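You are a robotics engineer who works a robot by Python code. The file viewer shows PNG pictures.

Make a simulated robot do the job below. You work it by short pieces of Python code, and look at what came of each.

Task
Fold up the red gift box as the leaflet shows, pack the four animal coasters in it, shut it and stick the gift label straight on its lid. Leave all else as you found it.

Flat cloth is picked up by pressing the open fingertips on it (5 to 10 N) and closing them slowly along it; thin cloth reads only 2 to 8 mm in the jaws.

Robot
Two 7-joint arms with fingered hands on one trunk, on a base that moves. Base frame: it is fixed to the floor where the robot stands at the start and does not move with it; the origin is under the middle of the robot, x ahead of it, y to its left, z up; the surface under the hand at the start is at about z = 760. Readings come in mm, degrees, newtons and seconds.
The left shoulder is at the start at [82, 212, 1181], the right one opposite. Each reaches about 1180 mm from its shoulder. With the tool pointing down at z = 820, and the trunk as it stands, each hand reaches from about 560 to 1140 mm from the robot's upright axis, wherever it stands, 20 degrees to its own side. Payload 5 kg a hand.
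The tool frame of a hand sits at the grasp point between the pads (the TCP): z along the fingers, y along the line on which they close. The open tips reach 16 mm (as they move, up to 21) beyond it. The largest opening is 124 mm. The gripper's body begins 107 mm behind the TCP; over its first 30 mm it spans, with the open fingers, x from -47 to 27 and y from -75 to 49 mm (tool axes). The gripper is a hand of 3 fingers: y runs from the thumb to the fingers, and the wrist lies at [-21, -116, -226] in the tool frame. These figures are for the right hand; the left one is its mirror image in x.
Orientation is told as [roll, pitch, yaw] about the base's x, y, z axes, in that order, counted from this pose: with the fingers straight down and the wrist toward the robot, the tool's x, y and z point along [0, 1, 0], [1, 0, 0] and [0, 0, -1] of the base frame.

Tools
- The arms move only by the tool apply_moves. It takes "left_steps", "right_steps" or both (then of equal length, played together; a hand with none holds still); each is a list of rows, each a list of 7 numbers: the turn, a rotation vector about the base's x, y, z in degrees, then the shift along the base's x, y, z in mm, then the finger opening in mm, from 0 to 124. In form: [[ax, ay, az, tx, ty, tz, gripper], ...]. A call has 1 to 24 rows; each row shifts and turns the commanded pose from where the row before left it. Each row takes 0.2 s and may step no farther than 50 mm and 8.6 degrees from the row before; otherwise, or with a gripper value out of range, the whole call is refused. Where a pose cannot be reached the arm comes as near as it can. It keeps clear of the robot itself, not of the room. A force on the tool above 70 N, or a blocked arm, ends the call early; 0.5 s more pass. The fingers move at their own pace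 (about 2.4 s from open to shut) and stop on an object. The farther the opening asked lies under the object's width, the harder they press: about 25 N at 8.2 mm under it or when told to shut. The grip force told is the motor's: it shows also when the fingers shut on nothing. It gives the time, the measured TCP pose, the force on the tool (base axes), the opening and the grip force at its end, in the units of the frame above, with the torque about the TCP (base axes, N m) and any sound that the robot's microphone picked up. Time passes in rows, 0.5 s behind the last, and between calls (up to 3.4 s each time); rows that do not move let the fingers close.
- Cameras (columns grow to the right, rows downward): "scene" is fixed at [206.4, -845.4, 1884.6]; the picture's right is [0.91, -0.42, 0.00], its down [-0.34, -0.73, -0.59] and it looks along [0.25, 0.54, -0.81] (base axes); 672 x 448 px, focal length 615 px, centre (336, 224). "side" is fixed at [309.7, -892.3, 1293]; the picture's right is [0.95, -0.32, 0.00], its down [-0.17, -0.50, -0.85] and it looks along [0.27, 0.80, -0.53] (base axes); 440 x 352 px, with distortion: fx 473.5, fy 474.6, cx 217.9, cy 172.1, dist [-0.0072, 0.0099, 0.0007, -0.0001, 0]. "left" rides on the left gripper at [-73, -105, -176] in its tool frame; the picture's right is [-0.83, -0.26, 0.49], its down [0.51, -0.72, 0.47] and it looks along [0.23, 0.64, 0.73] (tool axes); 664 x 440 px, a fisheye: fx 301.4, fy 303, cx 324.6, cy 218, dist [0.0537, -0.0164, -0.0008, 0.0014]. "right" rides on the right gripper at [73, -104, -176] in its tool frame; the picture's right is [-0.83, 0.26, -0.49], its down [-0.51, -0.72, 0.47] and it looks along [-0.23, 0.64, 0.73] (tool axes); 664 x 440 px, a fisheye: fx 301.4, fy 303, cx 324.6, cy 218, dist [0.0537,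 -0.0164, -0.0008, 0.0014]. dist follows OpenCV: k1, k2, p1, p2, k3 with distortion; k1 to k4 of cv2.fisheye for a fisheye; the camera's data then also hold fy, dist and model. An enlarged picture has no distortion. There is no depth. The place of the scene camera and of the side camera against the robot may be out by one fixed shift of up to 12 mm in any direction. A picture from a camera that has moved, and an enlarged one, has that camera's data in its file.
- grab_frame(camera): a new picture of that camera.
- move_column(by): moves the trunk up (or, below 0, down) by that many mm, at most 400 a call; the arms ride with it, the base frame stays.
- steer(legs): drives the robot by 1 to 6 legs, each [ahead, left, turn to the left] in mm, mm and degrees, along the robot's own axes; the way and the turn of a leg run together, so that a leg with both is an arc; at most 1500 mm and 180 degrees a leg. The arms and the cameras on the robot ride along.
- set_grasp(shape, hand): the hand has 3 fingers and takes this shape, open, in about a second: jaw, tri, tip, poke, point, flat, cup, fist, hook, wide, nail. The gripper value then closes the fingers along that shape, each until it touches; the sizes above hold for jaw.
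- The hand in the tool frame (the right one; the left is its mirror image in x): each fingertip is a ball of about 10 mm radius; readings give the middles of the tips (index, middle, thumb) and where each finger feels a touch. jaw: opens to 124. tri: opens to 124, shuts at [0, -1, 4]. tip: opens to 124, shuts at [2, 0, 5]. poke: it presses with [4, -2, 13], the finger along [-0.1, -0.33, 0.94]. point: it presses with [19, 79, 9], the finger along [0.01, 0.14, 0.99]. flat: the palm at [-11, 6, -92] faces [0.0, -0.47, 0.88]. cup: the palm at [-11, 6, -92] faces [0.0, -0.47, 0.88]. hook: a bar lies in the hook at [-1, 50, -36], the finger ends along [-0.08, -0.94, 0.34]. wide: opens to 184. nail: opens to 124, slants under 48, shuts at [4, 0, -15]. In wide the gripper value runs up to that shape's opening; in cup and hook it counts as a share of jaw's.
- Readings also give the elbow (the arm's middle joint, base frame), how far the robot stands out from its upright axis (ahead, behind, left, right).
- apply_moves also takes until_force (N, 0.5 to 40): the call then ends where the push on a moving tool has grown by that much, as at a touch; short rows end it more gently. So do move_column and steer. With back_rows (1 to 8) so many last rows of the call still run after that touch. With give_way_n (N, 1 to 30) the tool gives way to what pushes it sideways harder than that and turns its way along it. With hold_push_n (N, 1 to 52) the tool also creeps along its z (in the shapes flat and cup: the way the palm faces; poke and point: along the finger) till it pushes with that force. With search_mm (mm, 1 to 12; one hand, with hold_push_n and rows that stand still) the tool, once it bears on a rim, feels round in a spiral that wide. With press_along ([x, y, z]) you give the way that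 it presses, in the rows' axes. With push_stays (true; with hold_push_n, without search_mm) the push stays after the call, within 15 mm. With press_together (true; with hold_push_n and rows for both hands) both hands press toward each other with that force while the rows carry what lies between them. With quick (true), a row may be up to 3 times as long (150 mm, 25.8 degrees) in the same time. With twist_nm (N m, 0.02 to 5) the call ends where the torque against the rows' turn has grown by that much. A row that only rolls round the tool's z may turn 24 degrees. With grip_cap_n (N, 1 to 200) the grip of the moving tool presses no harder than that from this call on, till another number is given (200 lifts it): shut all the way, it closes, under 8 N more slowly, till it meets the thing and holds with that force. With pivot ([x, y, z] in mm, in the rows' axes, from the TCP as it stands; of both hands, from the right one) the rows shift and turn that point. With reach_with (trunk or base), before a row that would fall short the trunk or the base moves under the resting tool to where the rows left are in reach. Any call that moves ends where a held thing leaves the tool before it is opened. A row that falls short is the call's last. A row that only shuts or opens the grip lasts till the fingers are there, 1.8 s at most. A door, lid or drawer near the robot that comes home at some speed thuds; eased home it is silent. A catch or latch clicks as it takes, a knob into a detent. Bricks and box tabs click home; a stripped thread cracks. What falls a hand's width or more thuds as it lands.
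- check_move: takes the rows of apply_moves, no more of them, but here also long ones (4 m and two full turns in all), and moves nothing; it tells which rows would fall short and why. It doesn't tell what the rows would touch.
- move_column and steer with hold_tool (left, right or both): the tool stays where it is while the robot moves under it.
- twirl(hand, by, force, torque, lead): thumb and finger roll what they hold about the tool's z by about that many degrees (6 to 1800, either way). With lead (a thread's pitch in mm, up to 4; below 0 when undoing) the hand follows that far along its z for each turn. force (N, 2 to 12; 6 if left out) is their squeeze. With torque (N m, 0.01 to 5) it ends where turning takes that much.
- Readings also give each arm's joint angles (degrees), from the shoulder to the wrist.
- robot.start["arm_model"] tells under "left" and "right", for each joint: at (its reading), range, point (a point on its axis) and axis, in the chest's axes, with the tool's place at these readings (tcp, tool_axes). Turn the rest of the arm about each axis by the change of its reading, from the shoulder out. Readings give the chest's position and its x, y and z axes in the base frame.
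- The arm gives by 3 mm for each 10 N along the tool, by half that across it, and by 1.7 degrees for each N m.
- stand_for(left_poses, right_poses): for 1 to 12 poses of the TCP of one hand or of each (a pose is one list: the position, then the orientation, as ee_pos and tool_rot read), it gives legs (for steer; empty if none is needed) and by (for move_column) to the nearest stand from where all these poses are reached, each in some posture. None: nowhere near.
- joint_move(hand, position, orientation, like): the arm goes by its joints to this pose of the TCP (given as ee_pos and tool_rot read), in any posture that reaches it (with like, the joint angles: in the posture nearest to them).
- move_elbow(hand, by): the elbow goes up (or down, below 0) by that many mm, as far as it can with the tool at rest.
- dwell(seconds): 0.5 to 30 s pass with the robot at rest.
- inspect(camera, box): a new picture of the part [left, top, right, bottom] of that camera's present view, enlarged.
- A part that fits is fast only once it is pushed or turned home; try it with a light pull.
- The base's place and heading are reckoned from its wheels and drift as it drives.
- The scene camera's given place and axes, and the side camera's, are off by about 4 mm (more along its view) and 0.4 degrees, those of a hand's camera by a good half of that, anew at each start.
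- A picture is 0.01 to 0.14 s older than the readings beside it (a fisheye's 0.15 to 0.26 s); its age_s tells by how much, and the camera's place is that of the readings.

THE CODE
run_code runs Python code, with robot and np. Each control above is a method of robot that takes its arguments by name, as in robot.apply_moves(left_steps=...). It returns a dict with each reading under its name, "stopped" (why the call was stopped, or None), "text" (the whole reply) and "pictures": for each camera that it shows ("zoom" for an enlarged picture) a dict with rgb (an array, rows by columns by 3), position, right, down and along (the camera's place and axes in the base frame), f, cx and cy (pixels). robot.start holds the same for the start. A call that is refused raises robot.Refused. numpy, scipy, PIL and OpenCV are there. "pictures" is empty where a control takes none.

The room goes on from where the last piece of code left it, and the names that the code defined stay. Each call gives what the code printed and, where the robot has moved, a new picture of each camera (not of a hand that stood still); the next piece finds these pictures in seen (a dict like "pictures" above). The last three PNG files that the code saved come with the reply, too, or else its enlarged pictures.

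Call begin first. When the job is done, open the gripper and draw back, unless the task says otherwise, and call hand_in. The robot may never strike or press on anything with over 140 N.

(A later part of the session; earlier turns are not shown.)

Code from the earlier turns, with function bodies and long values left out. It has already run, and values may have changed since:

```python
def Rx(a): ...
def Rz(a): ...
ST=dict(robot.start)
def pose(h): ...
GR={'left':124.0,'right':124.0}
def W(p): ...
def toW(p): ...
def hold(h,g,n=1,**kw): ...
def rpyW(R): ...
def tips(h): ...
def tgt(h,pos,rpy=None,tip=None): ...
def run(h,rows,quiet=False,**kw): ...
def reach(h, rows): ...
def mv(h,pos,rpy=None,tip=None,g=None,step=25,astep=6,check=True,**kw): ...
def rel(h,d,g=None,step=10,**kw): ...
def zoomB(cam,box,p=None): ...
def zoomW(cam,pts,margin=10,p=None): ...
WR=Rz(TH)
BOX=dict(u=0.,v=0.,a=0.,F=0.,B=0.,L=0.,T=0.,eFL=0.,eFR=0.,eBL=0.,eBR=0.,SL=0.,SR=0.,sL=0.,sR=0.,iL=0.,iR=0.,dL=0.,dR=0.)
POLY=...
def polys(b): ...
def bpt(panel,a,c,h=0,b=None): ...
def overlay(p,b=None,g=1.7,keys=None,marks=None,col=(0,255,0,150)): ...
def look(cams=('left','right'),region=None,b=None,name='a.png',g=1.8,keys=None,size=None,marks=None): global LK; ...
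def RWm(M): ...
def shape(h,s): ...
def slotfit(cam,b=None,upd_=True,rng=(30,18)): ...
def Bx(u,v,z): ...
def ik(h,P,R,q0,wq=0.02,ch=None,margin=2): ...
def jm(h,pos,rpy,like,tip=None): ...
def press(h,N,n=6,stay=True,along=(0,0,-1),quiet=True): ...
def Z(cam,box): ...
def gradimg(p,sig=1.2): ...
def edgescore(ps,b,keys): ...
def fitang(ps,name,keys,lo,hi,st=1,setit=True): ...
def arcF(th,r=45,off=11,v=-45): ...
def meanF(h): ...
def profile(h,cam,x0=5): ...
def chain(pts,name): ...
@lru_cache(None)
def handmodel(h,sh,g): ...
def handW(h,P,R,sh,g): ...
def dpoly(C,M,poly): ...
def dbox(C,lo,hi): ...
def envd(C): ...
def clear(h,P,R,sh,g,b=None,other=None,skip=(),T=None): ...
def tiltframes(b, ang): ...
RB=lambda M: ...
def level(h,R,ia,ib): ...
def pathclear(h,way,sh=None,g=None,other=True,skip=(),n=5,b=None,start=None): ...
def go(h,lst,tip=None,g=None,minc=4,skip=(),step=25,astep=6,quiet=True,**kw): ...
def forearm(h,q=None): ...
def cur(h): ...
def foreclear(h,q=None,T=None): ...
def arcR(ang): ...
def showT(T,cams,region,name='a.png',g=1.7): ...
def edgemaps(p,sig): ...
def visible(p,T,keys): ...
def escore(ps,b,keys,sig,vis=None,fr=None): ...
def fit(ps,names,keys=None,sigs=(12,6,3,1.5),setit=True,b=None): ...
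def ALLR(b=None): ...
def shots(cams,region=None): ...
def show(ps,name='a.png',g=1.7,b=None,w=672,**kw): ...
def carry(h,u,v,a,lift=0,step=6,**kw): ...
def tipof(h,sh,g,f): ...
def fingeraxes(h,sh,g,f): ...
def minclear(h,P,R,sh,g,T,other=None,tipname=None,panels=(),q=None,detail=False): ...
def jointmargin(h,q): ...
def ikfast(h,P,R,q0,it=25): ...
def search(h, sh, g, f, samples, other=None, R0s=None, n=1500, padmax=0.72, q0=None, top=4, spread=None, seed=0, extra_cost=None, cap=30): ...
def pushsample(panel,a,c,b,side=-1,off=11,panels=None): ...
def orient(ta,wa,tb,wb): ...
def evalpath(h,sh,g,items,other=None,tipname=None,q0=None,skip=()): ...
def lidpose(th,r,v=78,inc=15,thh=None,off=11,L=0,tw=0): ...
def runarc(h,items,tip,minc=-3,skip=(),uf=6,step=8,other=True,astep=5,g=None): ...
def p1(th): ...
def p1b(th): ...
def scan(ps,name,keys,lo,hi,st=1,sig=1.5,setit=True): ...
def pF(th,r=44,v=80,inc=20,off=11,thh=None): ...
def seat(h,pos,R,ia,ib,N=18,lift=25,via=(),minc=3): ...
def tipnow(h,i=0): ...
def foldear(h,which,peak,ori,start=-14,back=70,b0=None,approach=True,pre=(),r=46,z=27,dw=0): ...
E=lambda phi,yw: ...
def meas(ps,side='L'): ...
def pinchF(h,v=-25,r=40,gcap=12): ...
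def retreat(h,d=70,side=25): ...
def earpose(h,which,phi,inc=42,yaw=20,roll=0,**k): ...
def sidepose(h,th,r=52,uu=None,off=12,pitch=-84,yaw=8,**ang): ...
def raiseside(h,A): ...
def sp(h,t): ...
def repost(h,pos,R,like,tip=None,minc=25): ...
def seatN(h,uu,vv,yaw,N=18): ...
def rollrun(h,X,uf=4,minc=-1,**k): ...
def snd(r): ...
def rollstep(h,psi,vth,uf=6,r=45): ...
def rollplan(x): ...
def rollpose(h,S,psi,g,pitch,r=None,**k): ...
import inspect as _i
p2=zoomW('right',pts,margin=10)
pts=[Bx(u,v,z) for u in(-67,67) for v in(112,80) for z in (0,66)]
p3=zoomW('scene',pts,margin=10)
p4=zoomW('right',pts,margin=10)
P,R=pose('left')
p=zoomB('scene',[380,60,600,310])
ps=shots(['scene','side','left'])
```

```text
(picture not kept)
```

```python
print(fit(ps,['u','v','a'],keys=['base','F','B','L','T','dL','dR','SL','SR'],sigs=(4,2,1.5)))
print({k:round(v,1) for k,v in BOX.items()})
r=hold('right',0,1,grip_cap_n=15); r=hold('right',0,4); print(snd(r),tips('right'))
r=carry('right',BOX['u']+27,50,0)
print({k:round(v,1) for k,v in BOX.items()})
r=hold('right',30,4); print(snd(r),tips('right'))
ps=shots(['scene','side','left'])
show(ps)
```

```text
fit {'u': -82.9, 'v': 57.3, 'a': 0.4} score 1055
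{'u': -82.88998730317057, 'v': 57.33125787934784, 'a': 0.41029915933623406, 'F': 85.01815642073217, 'B': 91.27229437828746, 'L': -1.279012984504504, 'T': 1.8224470358109803, 'eFL': 88.83056649965323, 'eFR': 86.79834387967298, 'eBL': 90.619563956618, 'eBR': 87.4099085771764, 'SL': 88, 'SR': 88, 'sL': 90, 'sR': 90, 'iL': 90, 'iR': 90, 'dL': 0.2142946025824038, 'dR': -0.5238816185938839}
{'u': -82.9, 'v': 57.3, 'a': 0.4, 'F': 85.0, 'B': 91.3, 'L': -1.3, 'T': 1.8, 'eFL': 88.8, 'eFR': 86.8, 'eBL': 90.6, 'eBR': 87.4, 'SL': 88, 'SR': 88, 'sL': 90, 'sR': 90, 'iL': 90, 'iR': 90, 'dL': 0.2, 'dR': -0.5}
{} [[-93.6 -40.1  17.5]
 [-69.7 -39.7  20.9]
 [-85.3 -64.6  19.2]]
{'u': -55.9, 'v': 50, 'a': 0, 'F': 85.0, 'B': 91.3, 'L': -1.3, 'T': 1.8, 'eFL': 88.8, 'eFR': 86.8, 'eBL': 90.6, 'eBR': 87.4, 'SL': 88, 'SR': 88, 'sL': 90, 'sR': 90, 'iL': 90, 'iR': 90, 'dL': 0.2, 'dR': -0.5}
{} [[-69.1 -32.8  17.1]
 [-44.5 -34.   19.3]
 [-59.9 -83.1  17.2]]
at 799 s; pictures: scene, right, side, a.png
```

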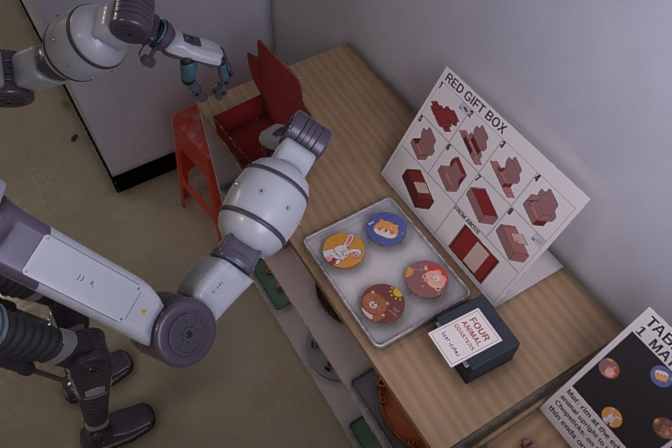

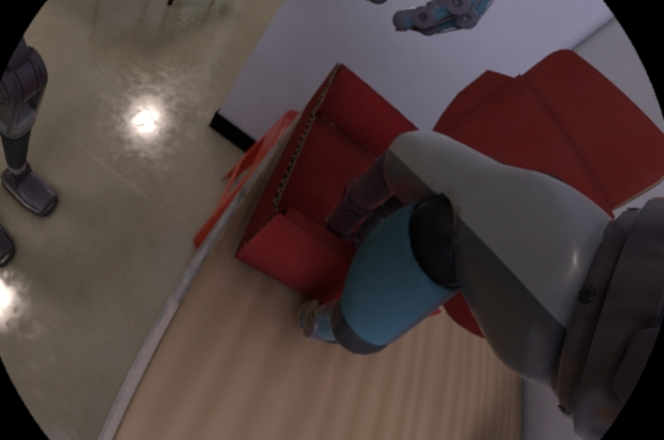

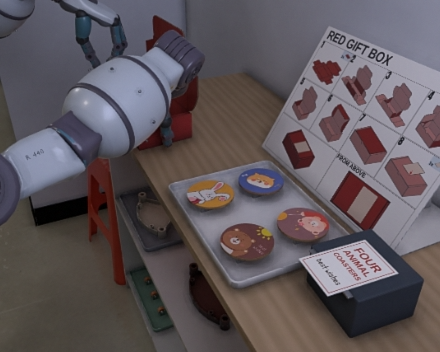

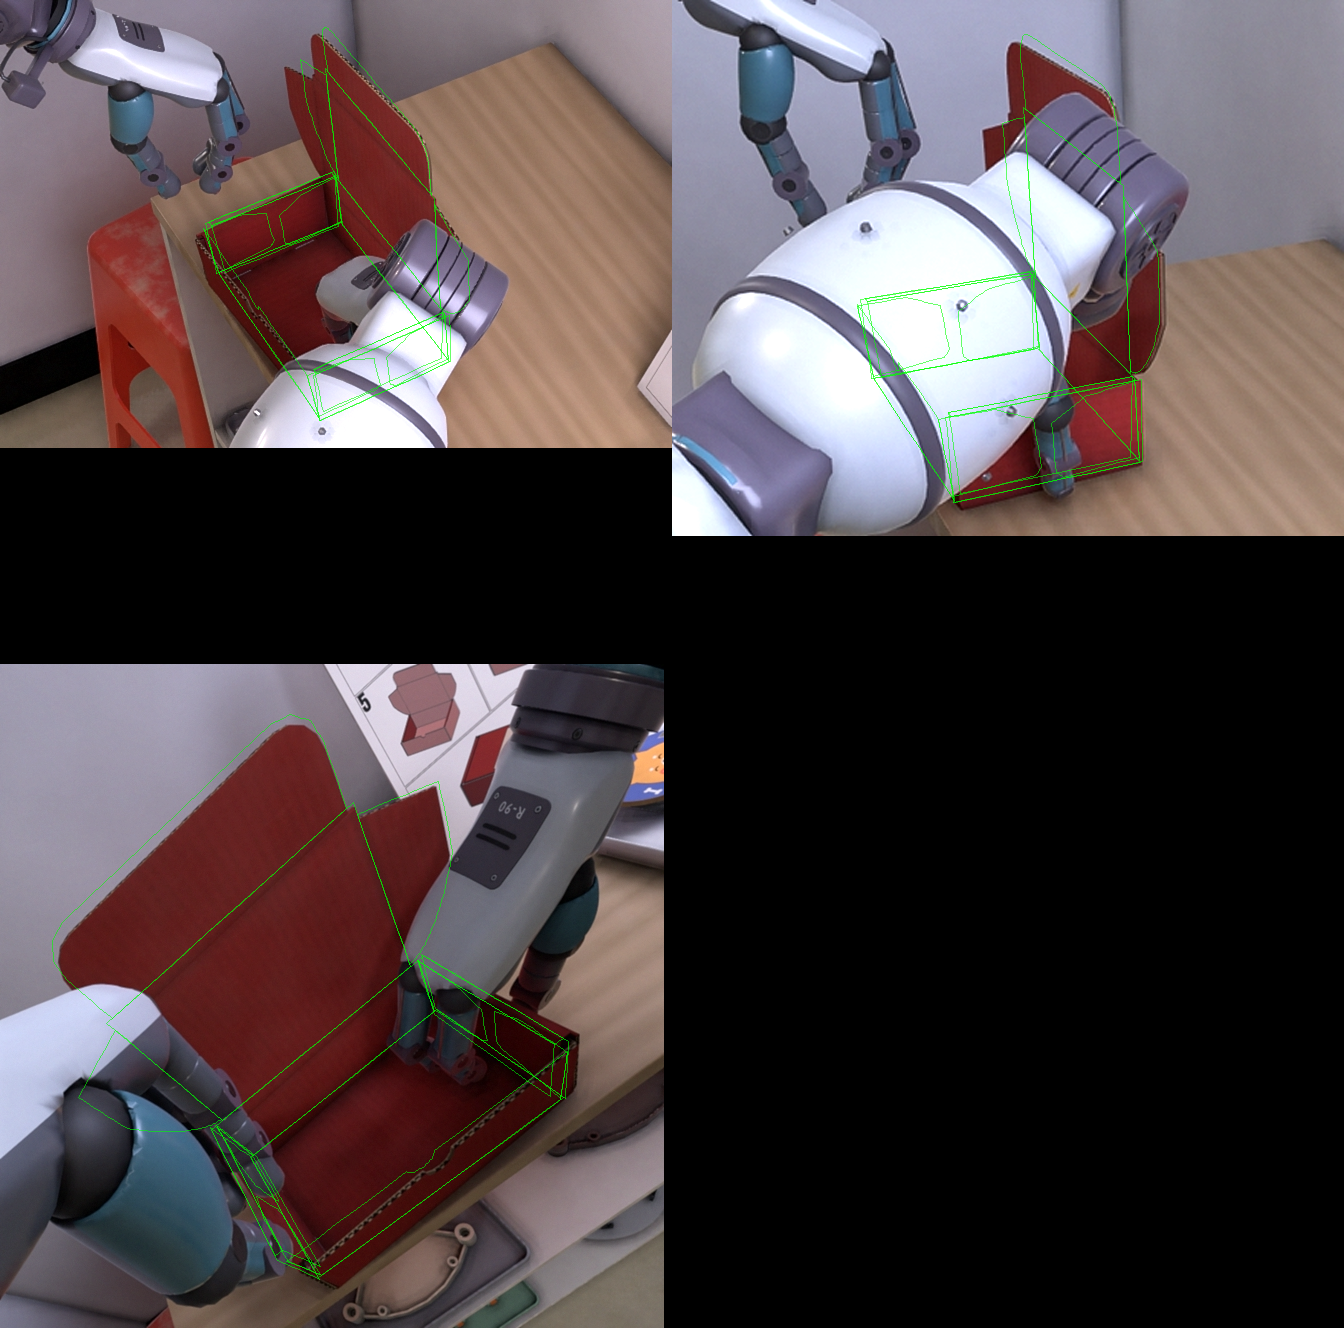

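```python
rel('right',[-4,0,75],step=15,quiet=True)
P,R=pose('right'); Pw=toW(P); print(Pw)
go('right',[([Pw[0]-30,Pw[1]-60,150],RB(Rz(90))),([-70,-200,190],RB(Rz(50)))],minc=3)
ps=shots(['scene','side','left','right'])
fit(ps,['u','v','a'],keys=['base','F','B','SL','SR','sL','sR'],sigs=(8,4,2,1.5))
fit(ps,['F','B','L','T','dL','dR'],sigs=(4,2,1.5))
fit(ps,['u','v','a','F','B','L','T'],sigs=(2,1.5))
show(ps)
print(ST['right'].keys() if 'right' in ST else ST.keys())
```

```text
[-66.4 -58.9  97.6]
fit {'u': -59.9, 'v': 47.0, 'a': 3.0} score 1419
fit {'F': 85.2, 'B': 91.9, 'L': -3.2, 'T': 2.3, 'dL': -1.1, 'dR': 0.8} score 2313
fit {'u': -59.9, 'v': 47.0, 'a': 2.9, 'F': 85.1, 'B': 91.8, 'L': -2.9, 'T': 2.1} score 2313
dict_keys(['stopped', 'text', 'clock', 'left_ee_pos', 'left_tool_rot', 'left_force', 'left_torque', 'left_gripper_width', 'left_finger_force', 'left_shape', 'left_fingertips', 'left_joint angles', 'left_elbow', 'right_ee_pos', 'right_tool_rot', 'right_force', 'right_torque', 'right_gripper_width', 'right_finger_force', 'right_shape', 'right_fingertips', 'right_joint angles', 'right_elbow', 'trunk travel left (down, up)', 'robot x, y, heading', 'stands out', 'chest position', 'chest axes', 'pictures', 'arm_model', 'left_mean force', 'right_mean force', "right joints allow a turn about the tool's z of", "left joints allow a turn about the tool's z of", 'stopped in row 8 (left hand)', 'left_touch', 'stopped in row 12 (left hand)', 'stopped in row 7 (left hand)', 'right hand out of reach, approached as far as the arm can', 'left_still pressing with', 'right_touch', 'stopped in row 3 (left hand)', 'stopped in row 7 (right hand)', 'right_still pressing with', 'stopped in row 4 (right hand)', 'stopped in row 5 (right hand)', 'stopped in row 5 (left hand)', 'stopped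 in row 4 (left hand)', 'heard'])
at 803 s; pictures: scene, right, side, a.png
```

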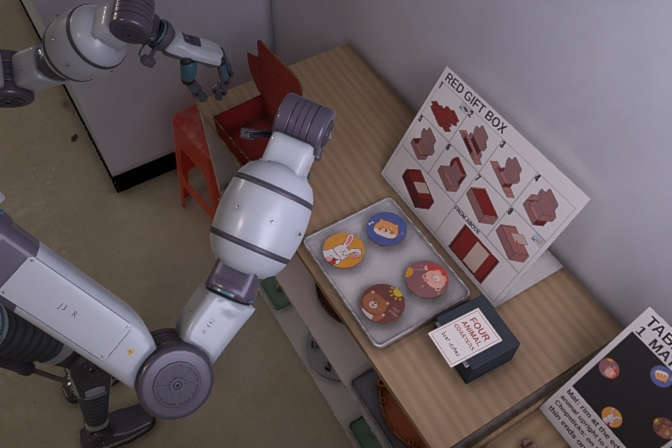

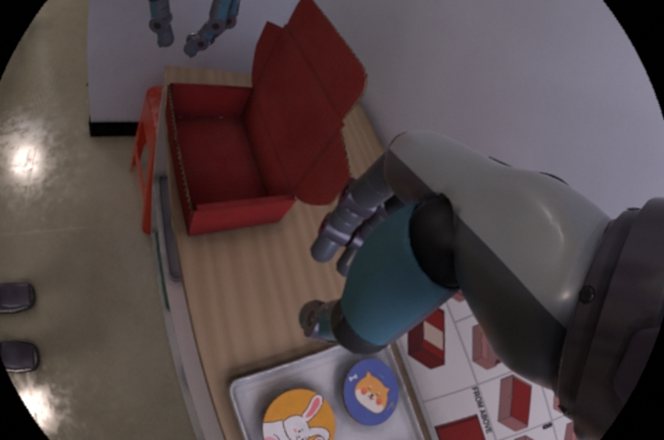

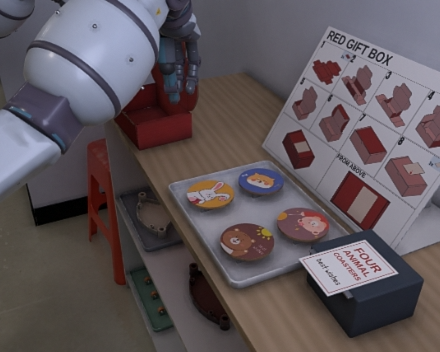

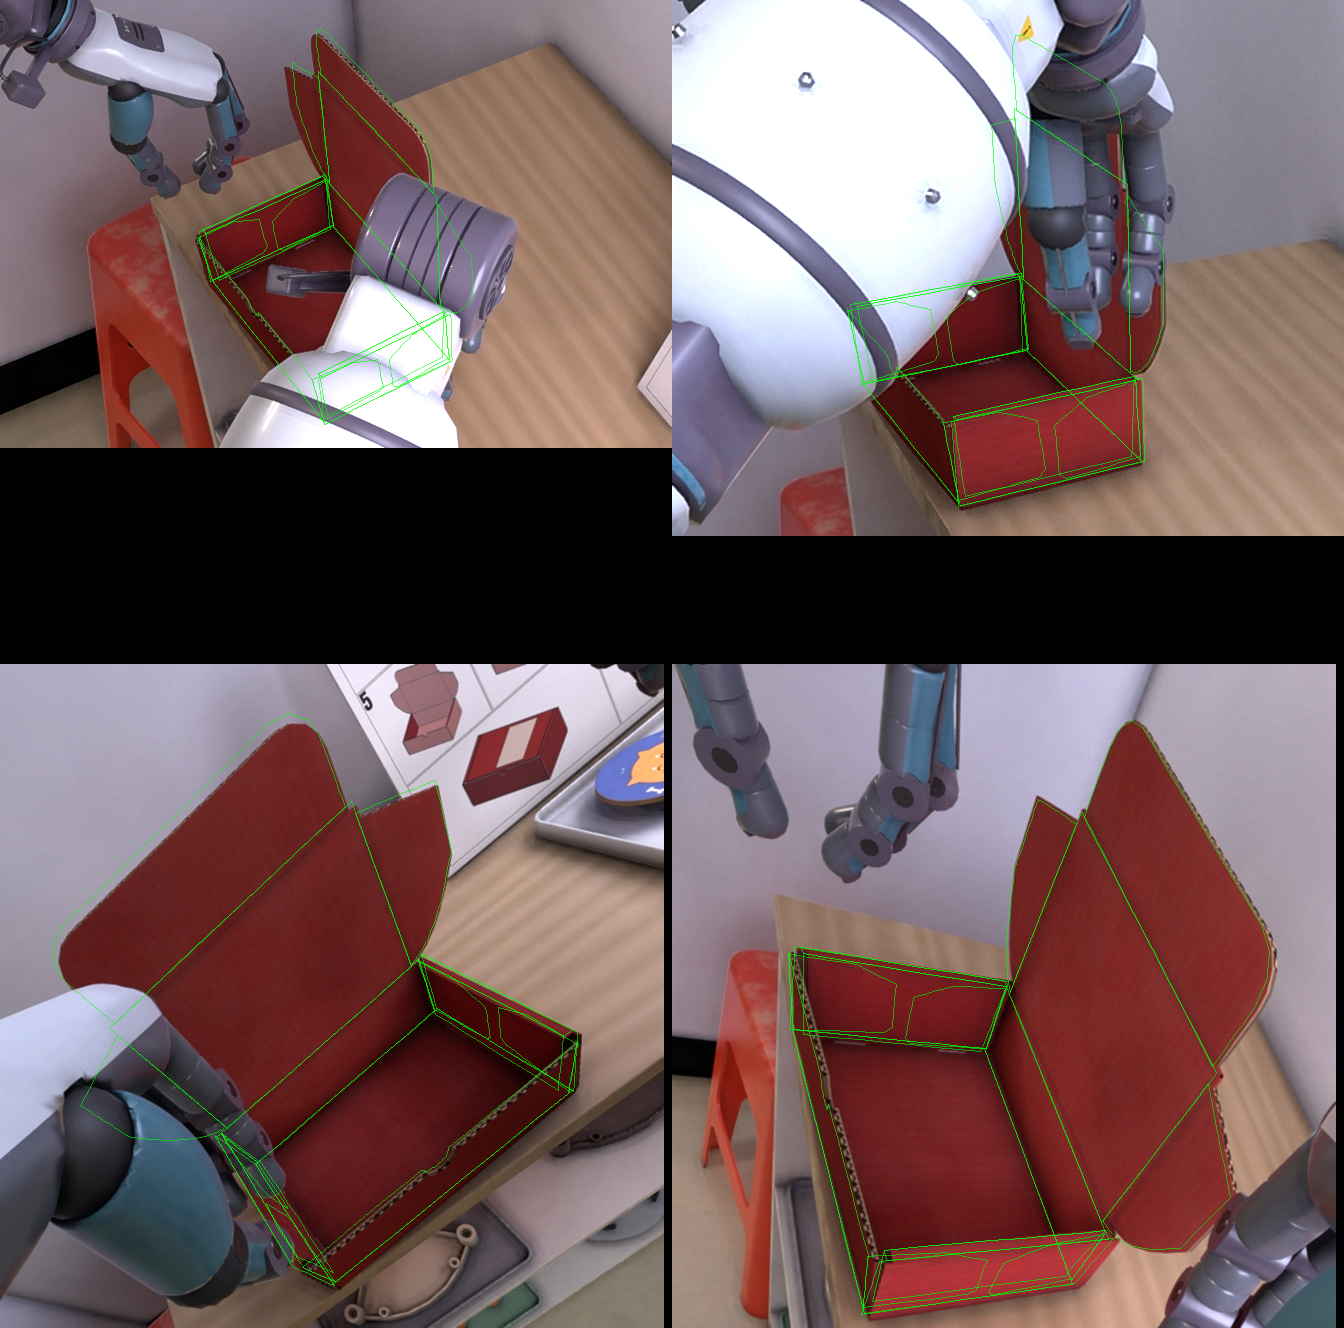

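```python
import dis,io
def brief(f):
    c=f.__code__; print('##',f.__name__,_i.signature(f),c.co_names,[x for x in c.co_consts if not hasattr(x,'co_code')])
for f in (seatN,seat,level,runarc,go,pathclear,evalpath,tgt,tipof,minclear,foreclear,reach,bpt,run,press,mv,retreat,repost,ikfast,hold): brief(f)
print(tipof('right','jaw',50,'i'),tipof('right','jaw',50,'m'),tipof('right','jaw',50,'t'))
print(bpt('dR',212,-140,0),bpt('dR',212,-140,11), Bx(67,-140,145))
print(ST['right_joint angles'],ST['left_joint angles'])
```

```text
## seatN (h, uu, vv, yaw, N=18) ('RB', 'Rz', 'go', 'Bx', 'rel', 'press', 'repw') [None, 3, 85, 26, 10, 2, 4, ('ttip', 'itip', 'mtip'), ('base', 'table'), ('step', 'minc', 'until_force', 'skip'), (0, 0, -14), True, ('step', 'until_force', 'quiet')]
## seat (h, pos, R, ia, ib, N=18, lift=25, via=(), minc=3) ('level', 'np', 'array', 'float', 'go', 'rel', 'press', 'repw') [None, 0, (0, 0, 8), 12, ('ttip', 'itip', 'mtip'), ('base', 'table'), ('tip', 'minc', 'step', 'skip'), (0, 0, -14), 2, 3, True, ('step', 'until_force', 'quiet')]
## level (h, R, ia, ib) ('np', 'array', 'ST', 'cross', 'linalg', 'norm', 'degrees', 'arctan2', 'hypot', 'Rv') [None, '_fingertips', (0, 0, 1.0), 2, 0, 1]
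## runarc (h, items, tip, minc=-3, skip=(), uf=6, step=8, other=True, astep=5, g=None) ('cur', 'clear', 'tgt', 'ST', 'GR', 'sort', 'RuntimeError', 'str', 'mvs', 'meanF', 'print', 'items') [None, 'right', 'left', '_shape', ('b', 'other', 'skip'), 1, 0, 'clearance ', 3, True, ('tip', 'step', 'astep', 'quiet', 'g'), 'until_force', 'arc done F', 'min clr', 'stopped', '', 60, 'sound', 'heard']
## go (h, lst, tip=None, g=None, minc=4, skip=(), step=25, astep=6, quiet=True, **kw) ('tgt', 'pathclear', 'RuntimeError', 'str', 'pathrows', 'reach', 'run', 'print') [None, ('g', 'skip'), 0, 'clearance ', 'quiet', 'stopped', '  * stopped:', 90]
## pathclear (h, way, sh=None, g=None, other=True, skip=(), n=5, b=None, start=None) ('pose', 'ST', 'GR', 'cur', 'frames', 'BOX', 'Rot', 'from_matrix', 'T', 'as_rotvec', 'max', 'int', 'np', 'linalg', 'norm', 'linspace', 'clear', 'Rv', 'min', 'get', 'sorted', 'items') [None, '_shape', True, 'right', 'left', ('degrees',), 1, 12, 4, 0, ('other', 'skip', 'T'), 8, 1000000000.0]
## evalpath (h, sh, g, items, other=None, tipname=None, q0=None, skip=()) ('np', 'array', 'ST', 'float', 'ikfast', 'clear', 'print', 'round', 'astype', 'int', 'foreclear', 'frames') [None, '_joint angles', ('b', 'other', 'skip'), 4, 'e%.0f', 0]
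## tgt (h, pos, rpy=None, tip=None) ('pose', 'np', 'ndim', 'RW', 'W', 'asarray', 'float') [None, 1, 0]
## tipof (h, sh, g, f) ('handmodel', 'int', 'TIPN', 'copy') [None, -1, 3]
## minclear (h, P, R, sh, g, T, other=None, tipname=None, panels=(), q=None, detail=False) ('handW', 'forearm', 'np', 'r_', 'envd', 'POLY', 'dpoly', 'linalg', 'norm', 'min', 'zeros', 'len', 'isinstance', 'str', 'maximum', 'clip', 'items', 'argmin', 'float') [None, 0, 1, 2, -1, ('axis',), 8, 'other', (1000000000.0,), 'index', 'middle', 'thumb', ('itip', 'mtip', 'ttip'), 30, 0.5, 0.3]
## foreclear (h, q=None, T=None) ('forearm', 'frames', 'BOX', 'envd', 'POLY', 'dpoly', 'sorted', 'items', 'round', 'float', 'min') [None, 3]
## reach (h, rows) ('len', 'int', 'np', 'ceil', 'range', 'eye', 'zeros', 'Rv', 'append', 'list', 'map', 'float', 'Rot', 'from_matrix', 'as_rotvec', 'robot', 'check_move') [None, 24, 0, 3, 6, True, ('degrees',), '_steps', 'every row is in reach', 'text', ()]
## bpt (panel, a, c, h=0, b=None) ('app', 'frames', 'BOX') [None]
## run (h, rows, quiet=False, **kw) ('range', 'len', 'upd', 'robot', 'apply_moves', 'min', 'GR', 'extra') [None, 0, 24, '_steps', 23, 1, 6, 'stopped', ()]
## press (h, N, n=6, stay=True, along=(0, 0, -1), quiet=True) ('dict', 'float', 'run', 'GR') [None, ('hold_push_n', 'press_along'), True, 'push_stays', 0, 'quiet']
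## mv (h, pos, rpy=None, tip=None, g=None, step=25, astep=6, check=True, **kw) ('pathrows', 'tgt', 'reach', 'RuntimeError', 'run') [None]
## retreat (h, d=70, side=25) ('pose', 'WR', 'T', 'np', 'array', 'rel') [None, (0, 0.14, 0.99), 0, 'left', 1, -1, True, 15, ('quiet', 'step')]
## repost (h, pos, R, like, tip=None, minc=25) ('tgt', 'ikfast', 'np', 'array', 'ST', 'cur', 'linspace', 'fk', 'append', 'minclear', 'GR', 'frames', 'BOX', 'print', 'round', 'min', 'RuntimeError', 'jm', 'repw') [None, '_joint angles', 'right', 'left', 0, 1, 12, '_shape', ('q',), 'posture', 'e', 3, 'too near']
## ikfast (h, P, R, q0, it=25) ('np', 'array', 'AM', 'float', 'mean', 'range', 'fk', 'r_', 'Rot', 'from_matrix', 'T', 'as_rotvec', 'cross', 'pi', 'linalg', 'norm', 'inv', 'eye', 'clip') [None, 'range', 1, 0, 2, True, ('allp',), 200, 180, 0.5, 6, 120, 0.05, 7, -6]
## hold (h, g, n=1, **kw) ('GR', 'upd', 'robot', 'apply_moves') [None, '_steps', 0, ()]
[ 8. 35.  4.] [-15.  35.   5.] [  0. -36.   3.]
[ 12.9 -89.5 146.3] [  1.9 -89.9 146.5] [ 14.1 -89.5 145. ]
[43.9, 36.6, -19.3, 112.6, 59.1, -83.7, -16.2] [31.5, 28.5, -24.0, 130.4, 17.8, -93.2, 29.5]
at 803 s; pictures: none, as the robot has not moved
```

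```python
def dustpose(h,th,r=42,L=None,phi=78,psi=None,off=11.3,a=208):
    s=-1 if h=='right' else 1; pn='dR' if s<0 else 'dL'
    b=dict(BOX); b[pn]=th
    if L is None: L=BOX['L']+np.interp(th,[-1,20,60,100,130],[0,9,9,0,-3])
    b['L']=L
    if psi is None: psi=np.interp(th,[0,40,120],[0,8,42])
    return bpt(pn,a,s*(97.6+r),-off,b), RB(Rz(s*psi)@Rx(-s*phi)), b
G=40
tp=(tipof('right','jaw',G,'i')+tipof('right','jaw',G,'m'))/2
oth=handW('left',W(Bx(-9,45,18)),RB(Rz(-10)),'jaw',14)
items=[]
for th in (-20,0,20,40,60,80,100,120):
    p,R,b=dustpose('right',th); 
    if th<0: b['dR']=0
    P,R=tgt('right',p,R,tp); items.append((th,P,R,b))
q=np.array(ST['right_joint angles'],float)
for th,P,R,b in items:
    res=ikfast('right',P,R,q); q=res[0]
    print(th,np.round(toW(P)),np.round(q),np.round(res[1],1),clear('right',P,R,'jaw',G,b=b,other=oth)[:4])
print(clear('left',W(Bx(-9,45,18)),RB(Rz(-10)),'jaw',14)[:8])
```

```text
-20 [  8. -87. 146.] [ 32.  11.   0.  90.  82. -61.  13.] 0.0 [(14.0, 'itip', 'dR'), (14.4, 'mtip', 'dR'), (23.8, 'index', 'dR'), (24.8, 'ttip', 'dR')]
0 [ -6. -94. 147.] [ 30.  11.   1.  92.  83. -61.  14.] 0.0 [(0.4, 'itip', 'dR'), (0.6, 'mtip', 'dR'), (10.2, 'index', 'dR'), (14.9, 'middle', 'dR')]
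20 [-33. -94. 146.] [ 25.  11.   1.  98.  80. -57.  17.] 0.0 [(-0.4, 'mtip', 'dR'), (1.4, 'itip', 'dR'), (14.7, 'index', 'dR'), (16.9, 'middle', 'dR')]
40 [-47. -89. 144.] [ 21.  10.   1. 102.  76. -53.  19.] 0.0 [(0.4, 'mtip', 'dR'), (0.6, 'itip', 'dR'), (15.7, 'index', 'dR'), (19.5, 'middle', 'dR')]
60 [-60. -77. 142.] [ 16.   7.   1. 108.  67. -46.  26.] 0.0 [(-0.1, 'itip', 'dR'), (1.1, 'mtip', 'dR'), (15.5, 'index', 'dR'), (20.6, 'middle', 'dR')]
80 [-62. -60. 144.] [ 12.   2.  -1. 113.  54. -40.  33.] 0.0 [(-1.0, 'itip', 'dR'), (2.0, 'mtip', 'dR'), (14.3, 'index', 'dR'), (20.9, 'middle', 'dR')]
100 [-60. -41. 148.] [ 10.  -5.  -2. 115.  39. -35.  40.] 0.0 [(-1.3, 'itip', 'dR'), (2.3, 'mtip', 'dR'), (13.2, 'index', 'dR'), (19.9, 'middle', 'dR')]
120 [-54. -22. 149.] [  8. -12.  -3. 116.  23. -30.  47.] 0.1 [(-1.2, 'itip', 'dR'), (2.2, 'mtip', 'dR'), (12.0, 'index', 'dR'), (17.7, 'middle', 'dR')]
[(1.2, 'mtip', 'base'), (1.5, 'itip', 'base'), (1.6, 'ttip', 'base'), (3.0, 'mtip', 'table'), (3.3, 'itip', 'table'), (3.4, 'ttip', 'table'), (6.4, 'middle', 'B'), (7.1, 'middle', 'L')]
at 803 s; pictures: none, as the robot has not moved
```

```python
p,R,b=dustpose('right',-18,L=BOX['L'])
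go('right',[(p+np.array([-10,-90,15]),R)],tip=tp,g=G,minc=8)
print(ST['right_joint angles'],foreclear('right'))
seatN('left',-8,45,-10)
go('right',[(p+np.array([0,-40,0]),R),(p,R)],tip=tp,g=G,minc=4,step=12)
print(tips('right'))
ps=shots(['scene','side','left','right'])
fit(ps,['u','v','a','L'],sigs=(3,1.5))
show(ps)
```

```text
[31.3, 16.2, 5.6, 88.8, 88.2, -66.4, 11.9] [(101, 'tray'), (114, 'table'), (208, 'disp')]
left W [-72.6  91.5  19.4] rpy [ 0.1  0.5 -7. ] F [-1.9  1.4 17. ] w 12.8 ff 0.1 jaw 
   tips [[-56.3, 80.7, 14.2], [-53.3, 104.1, 14.0], [-89.5, 94.0, 15.8]] elb [-524.  384.  130.] q [ 32  22 -30 111   8 -78  31]
[[ 37.5 -81.1 152.9]
 [ 36.  -85.4 130.1]
 [-24.  -88.1 143.3]]
fit {'u': -63.0, 'v': 43.8, 'a': 3.7, 'L': -1.9} score 2141
at 819 s; pictures: scene, right, left, side, a.png
```

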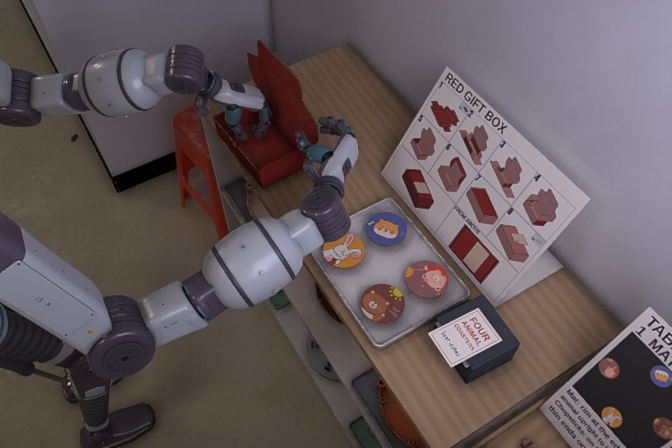

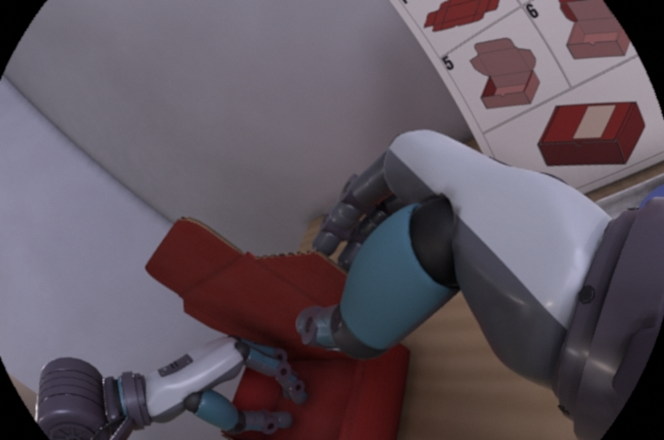

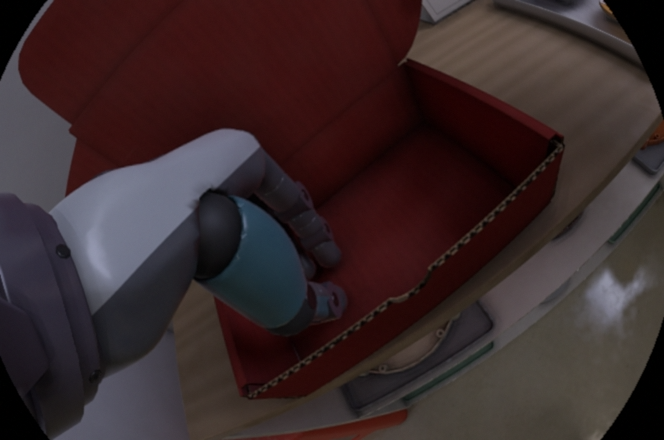

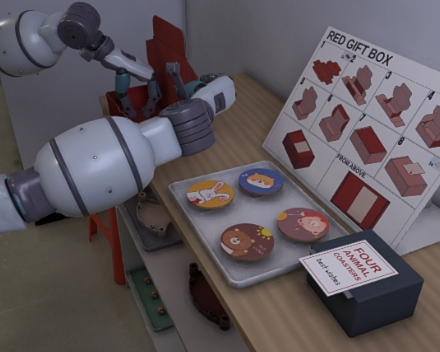

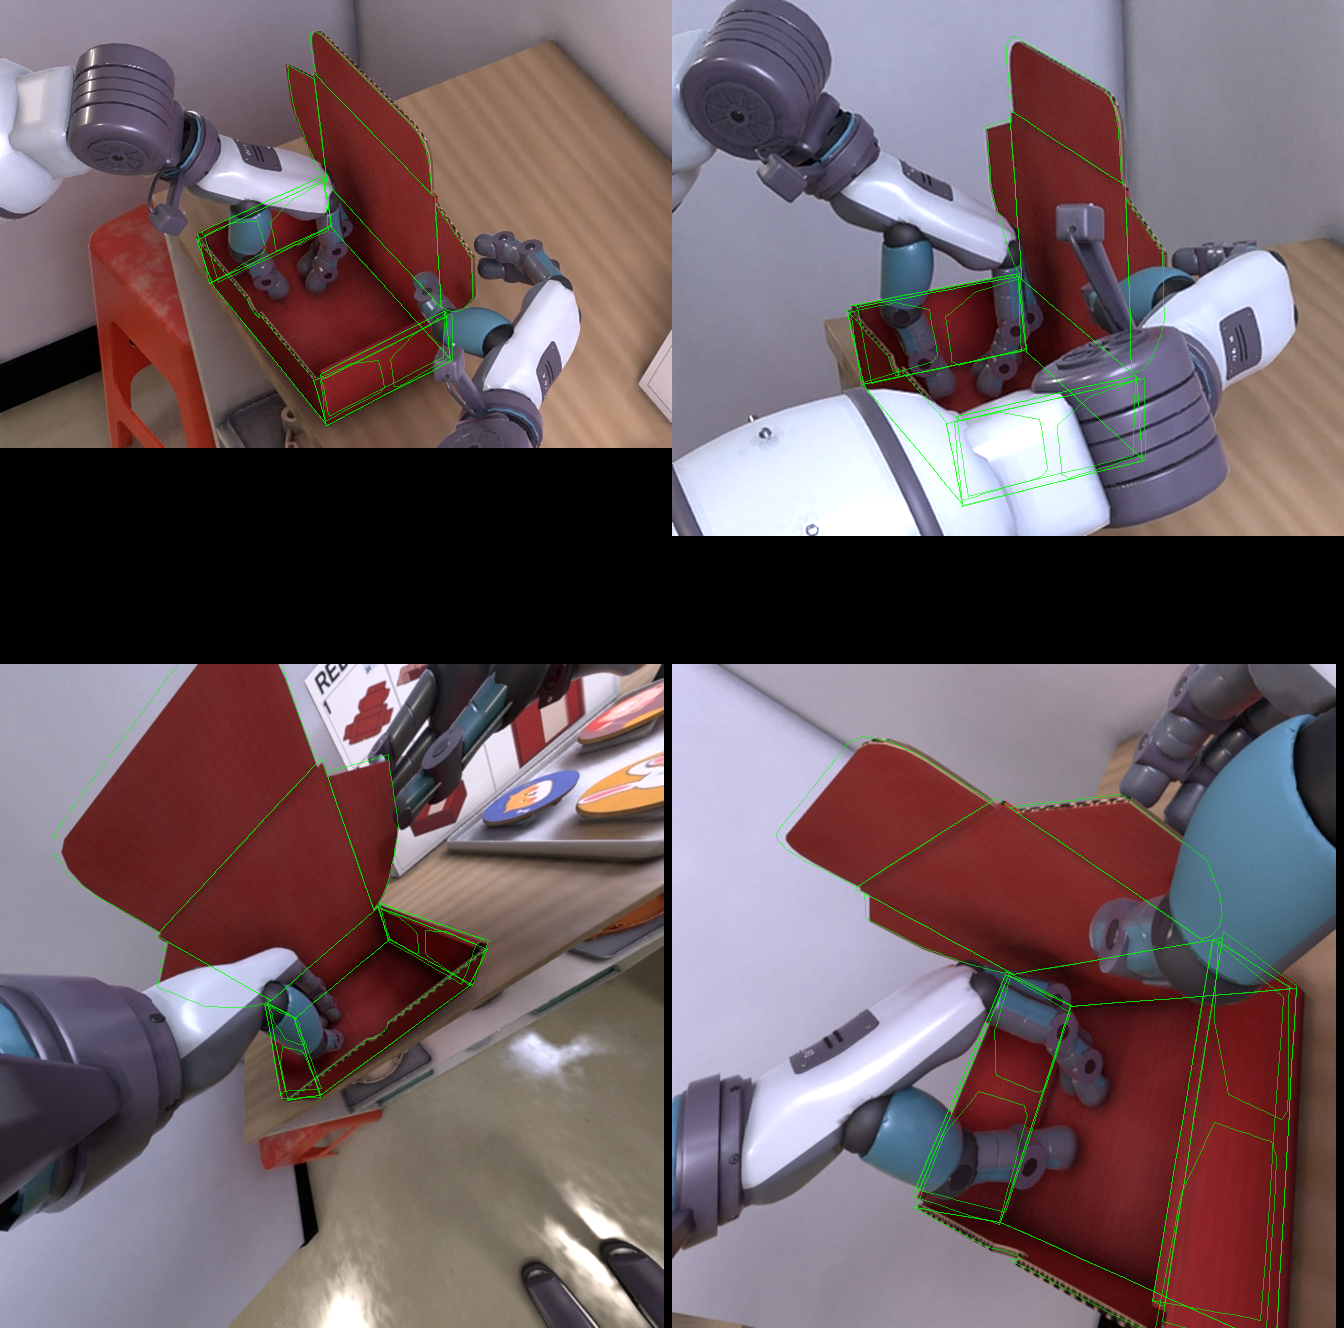

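```python
L0=BOX['L']
def dustarc(h,ths,Lf=None,**kw):
    tpp=(tipof(h,'jaw',GR[h],'i')+tipof(h,'jaw',GR[h],'m'))/2
    it=[]
    for th in ths:
        L=L0+np.interp(th,[-1,20,60,100,130],[0,9,9,0,-3]) if Lf is None else Lf(th)
        it.append(dustpose(h,th,L=L,**kw))
    return runarc(h,it,tpp,minc=-4,uf=6)
dustarc('right',[0,10,20,30,45,60])
print({k:round(BOX[k],1) for k in ('u','v','a','L','dR')})
ps=shots(['scene','side','left','right'])
fit(ps,['L','dR'],keys=['L','T','dR','dL'],sigs=(8,4,1.5))
fit(ps,['u','v','a','B','L','dR'],sigs=(3,1.5))
show(ps)
```

```text
arc done F [ 2.5 -1.2 -0.1] min clr (-0.6, 'mtip', 'dR')  {}
{'u': -63.0, 'v': 43.8, 'a': 3.7, 'L': -1.9, 'dR': 0.8}
fit {'L': 10.7, 'dR': 56.5} score 701
fit {'u': -65.1, 'v': 44.2, 'a': 3.4, 'B': 87.4, 'L': 16.1, 'dR': 56.7} score 2048
at 823 s; pictures: scene, right, side, a.png
```

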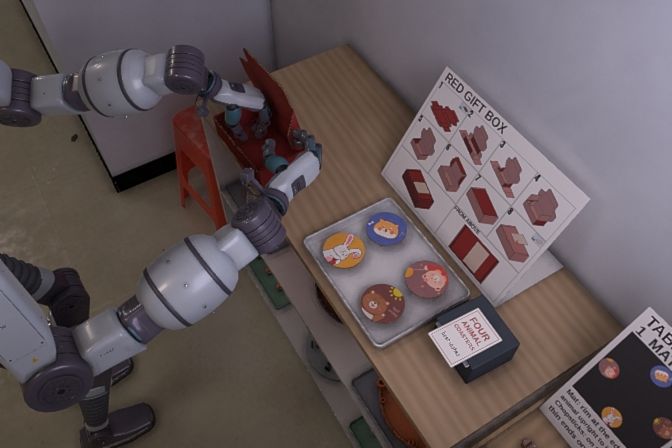

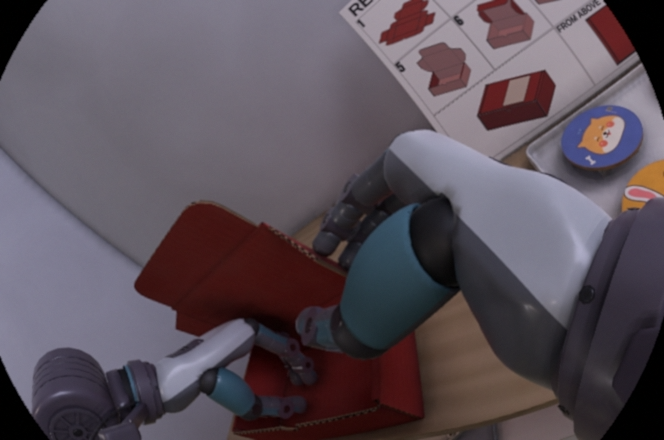

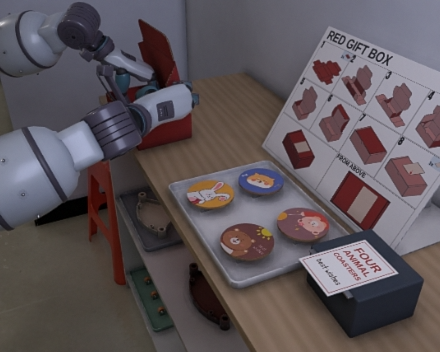

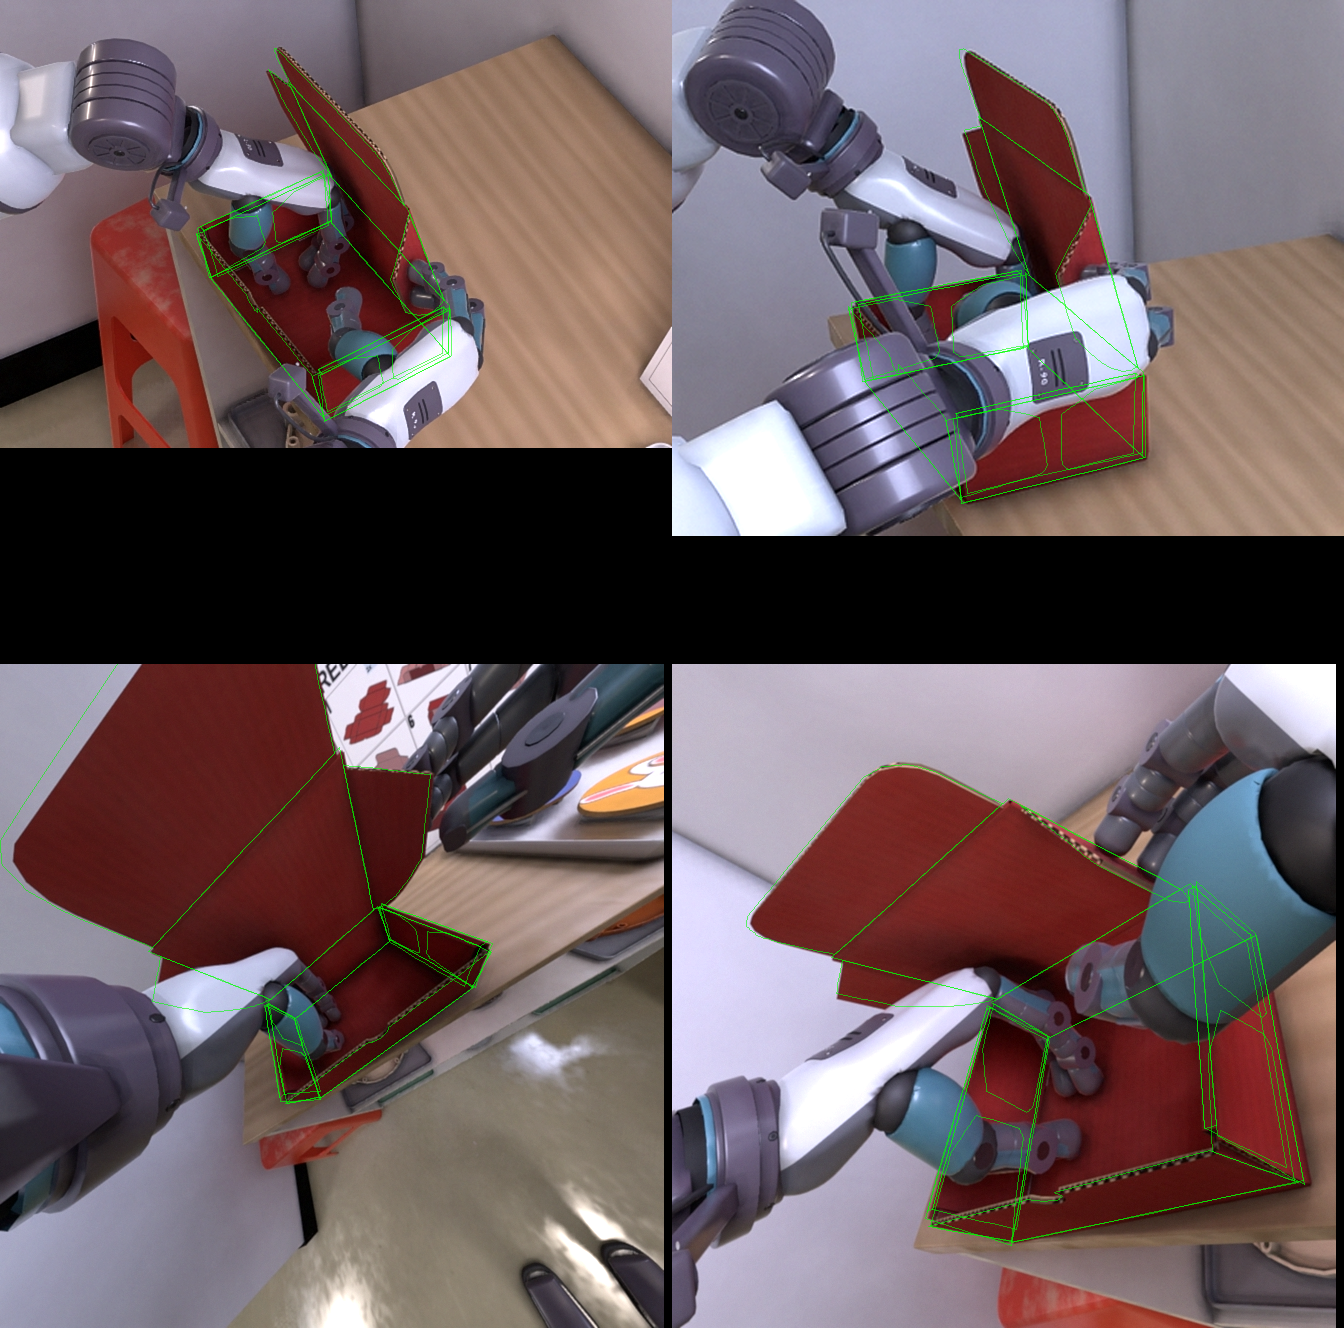

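```python
Lf=lambda th: np.interp(th,[60,100,120],[12,5,1])-(BOX['B']-90)
dustarc('right',[70,80,90,98,105],Lf=Lf)
ps=shots(['scene','side','left','right'])
BOX.update(dR=105,L=Lf(105))
fit(ps,['L','dR'],keys=['L','T','dR','dL'],sigs=(6,3,1.5))
fit(ps,['u','v','a','B','L','dR'],sigs=(3,1.5))
show(ps)
```

```text
arc done F [-0.3 -1.7  0.7] min clr (-1.6, 'itip', 'dR')  {}
fit {'L': 5.7, 'dR': 115.2} score 776
fit {'u': -64.4, 'v': 44.1, 'a': 3.9, 'B': 90.8, 'L': 1.1, 'dR': 114.8} score 2485
at 826 s; pictures: scene, right, side, a.png
```

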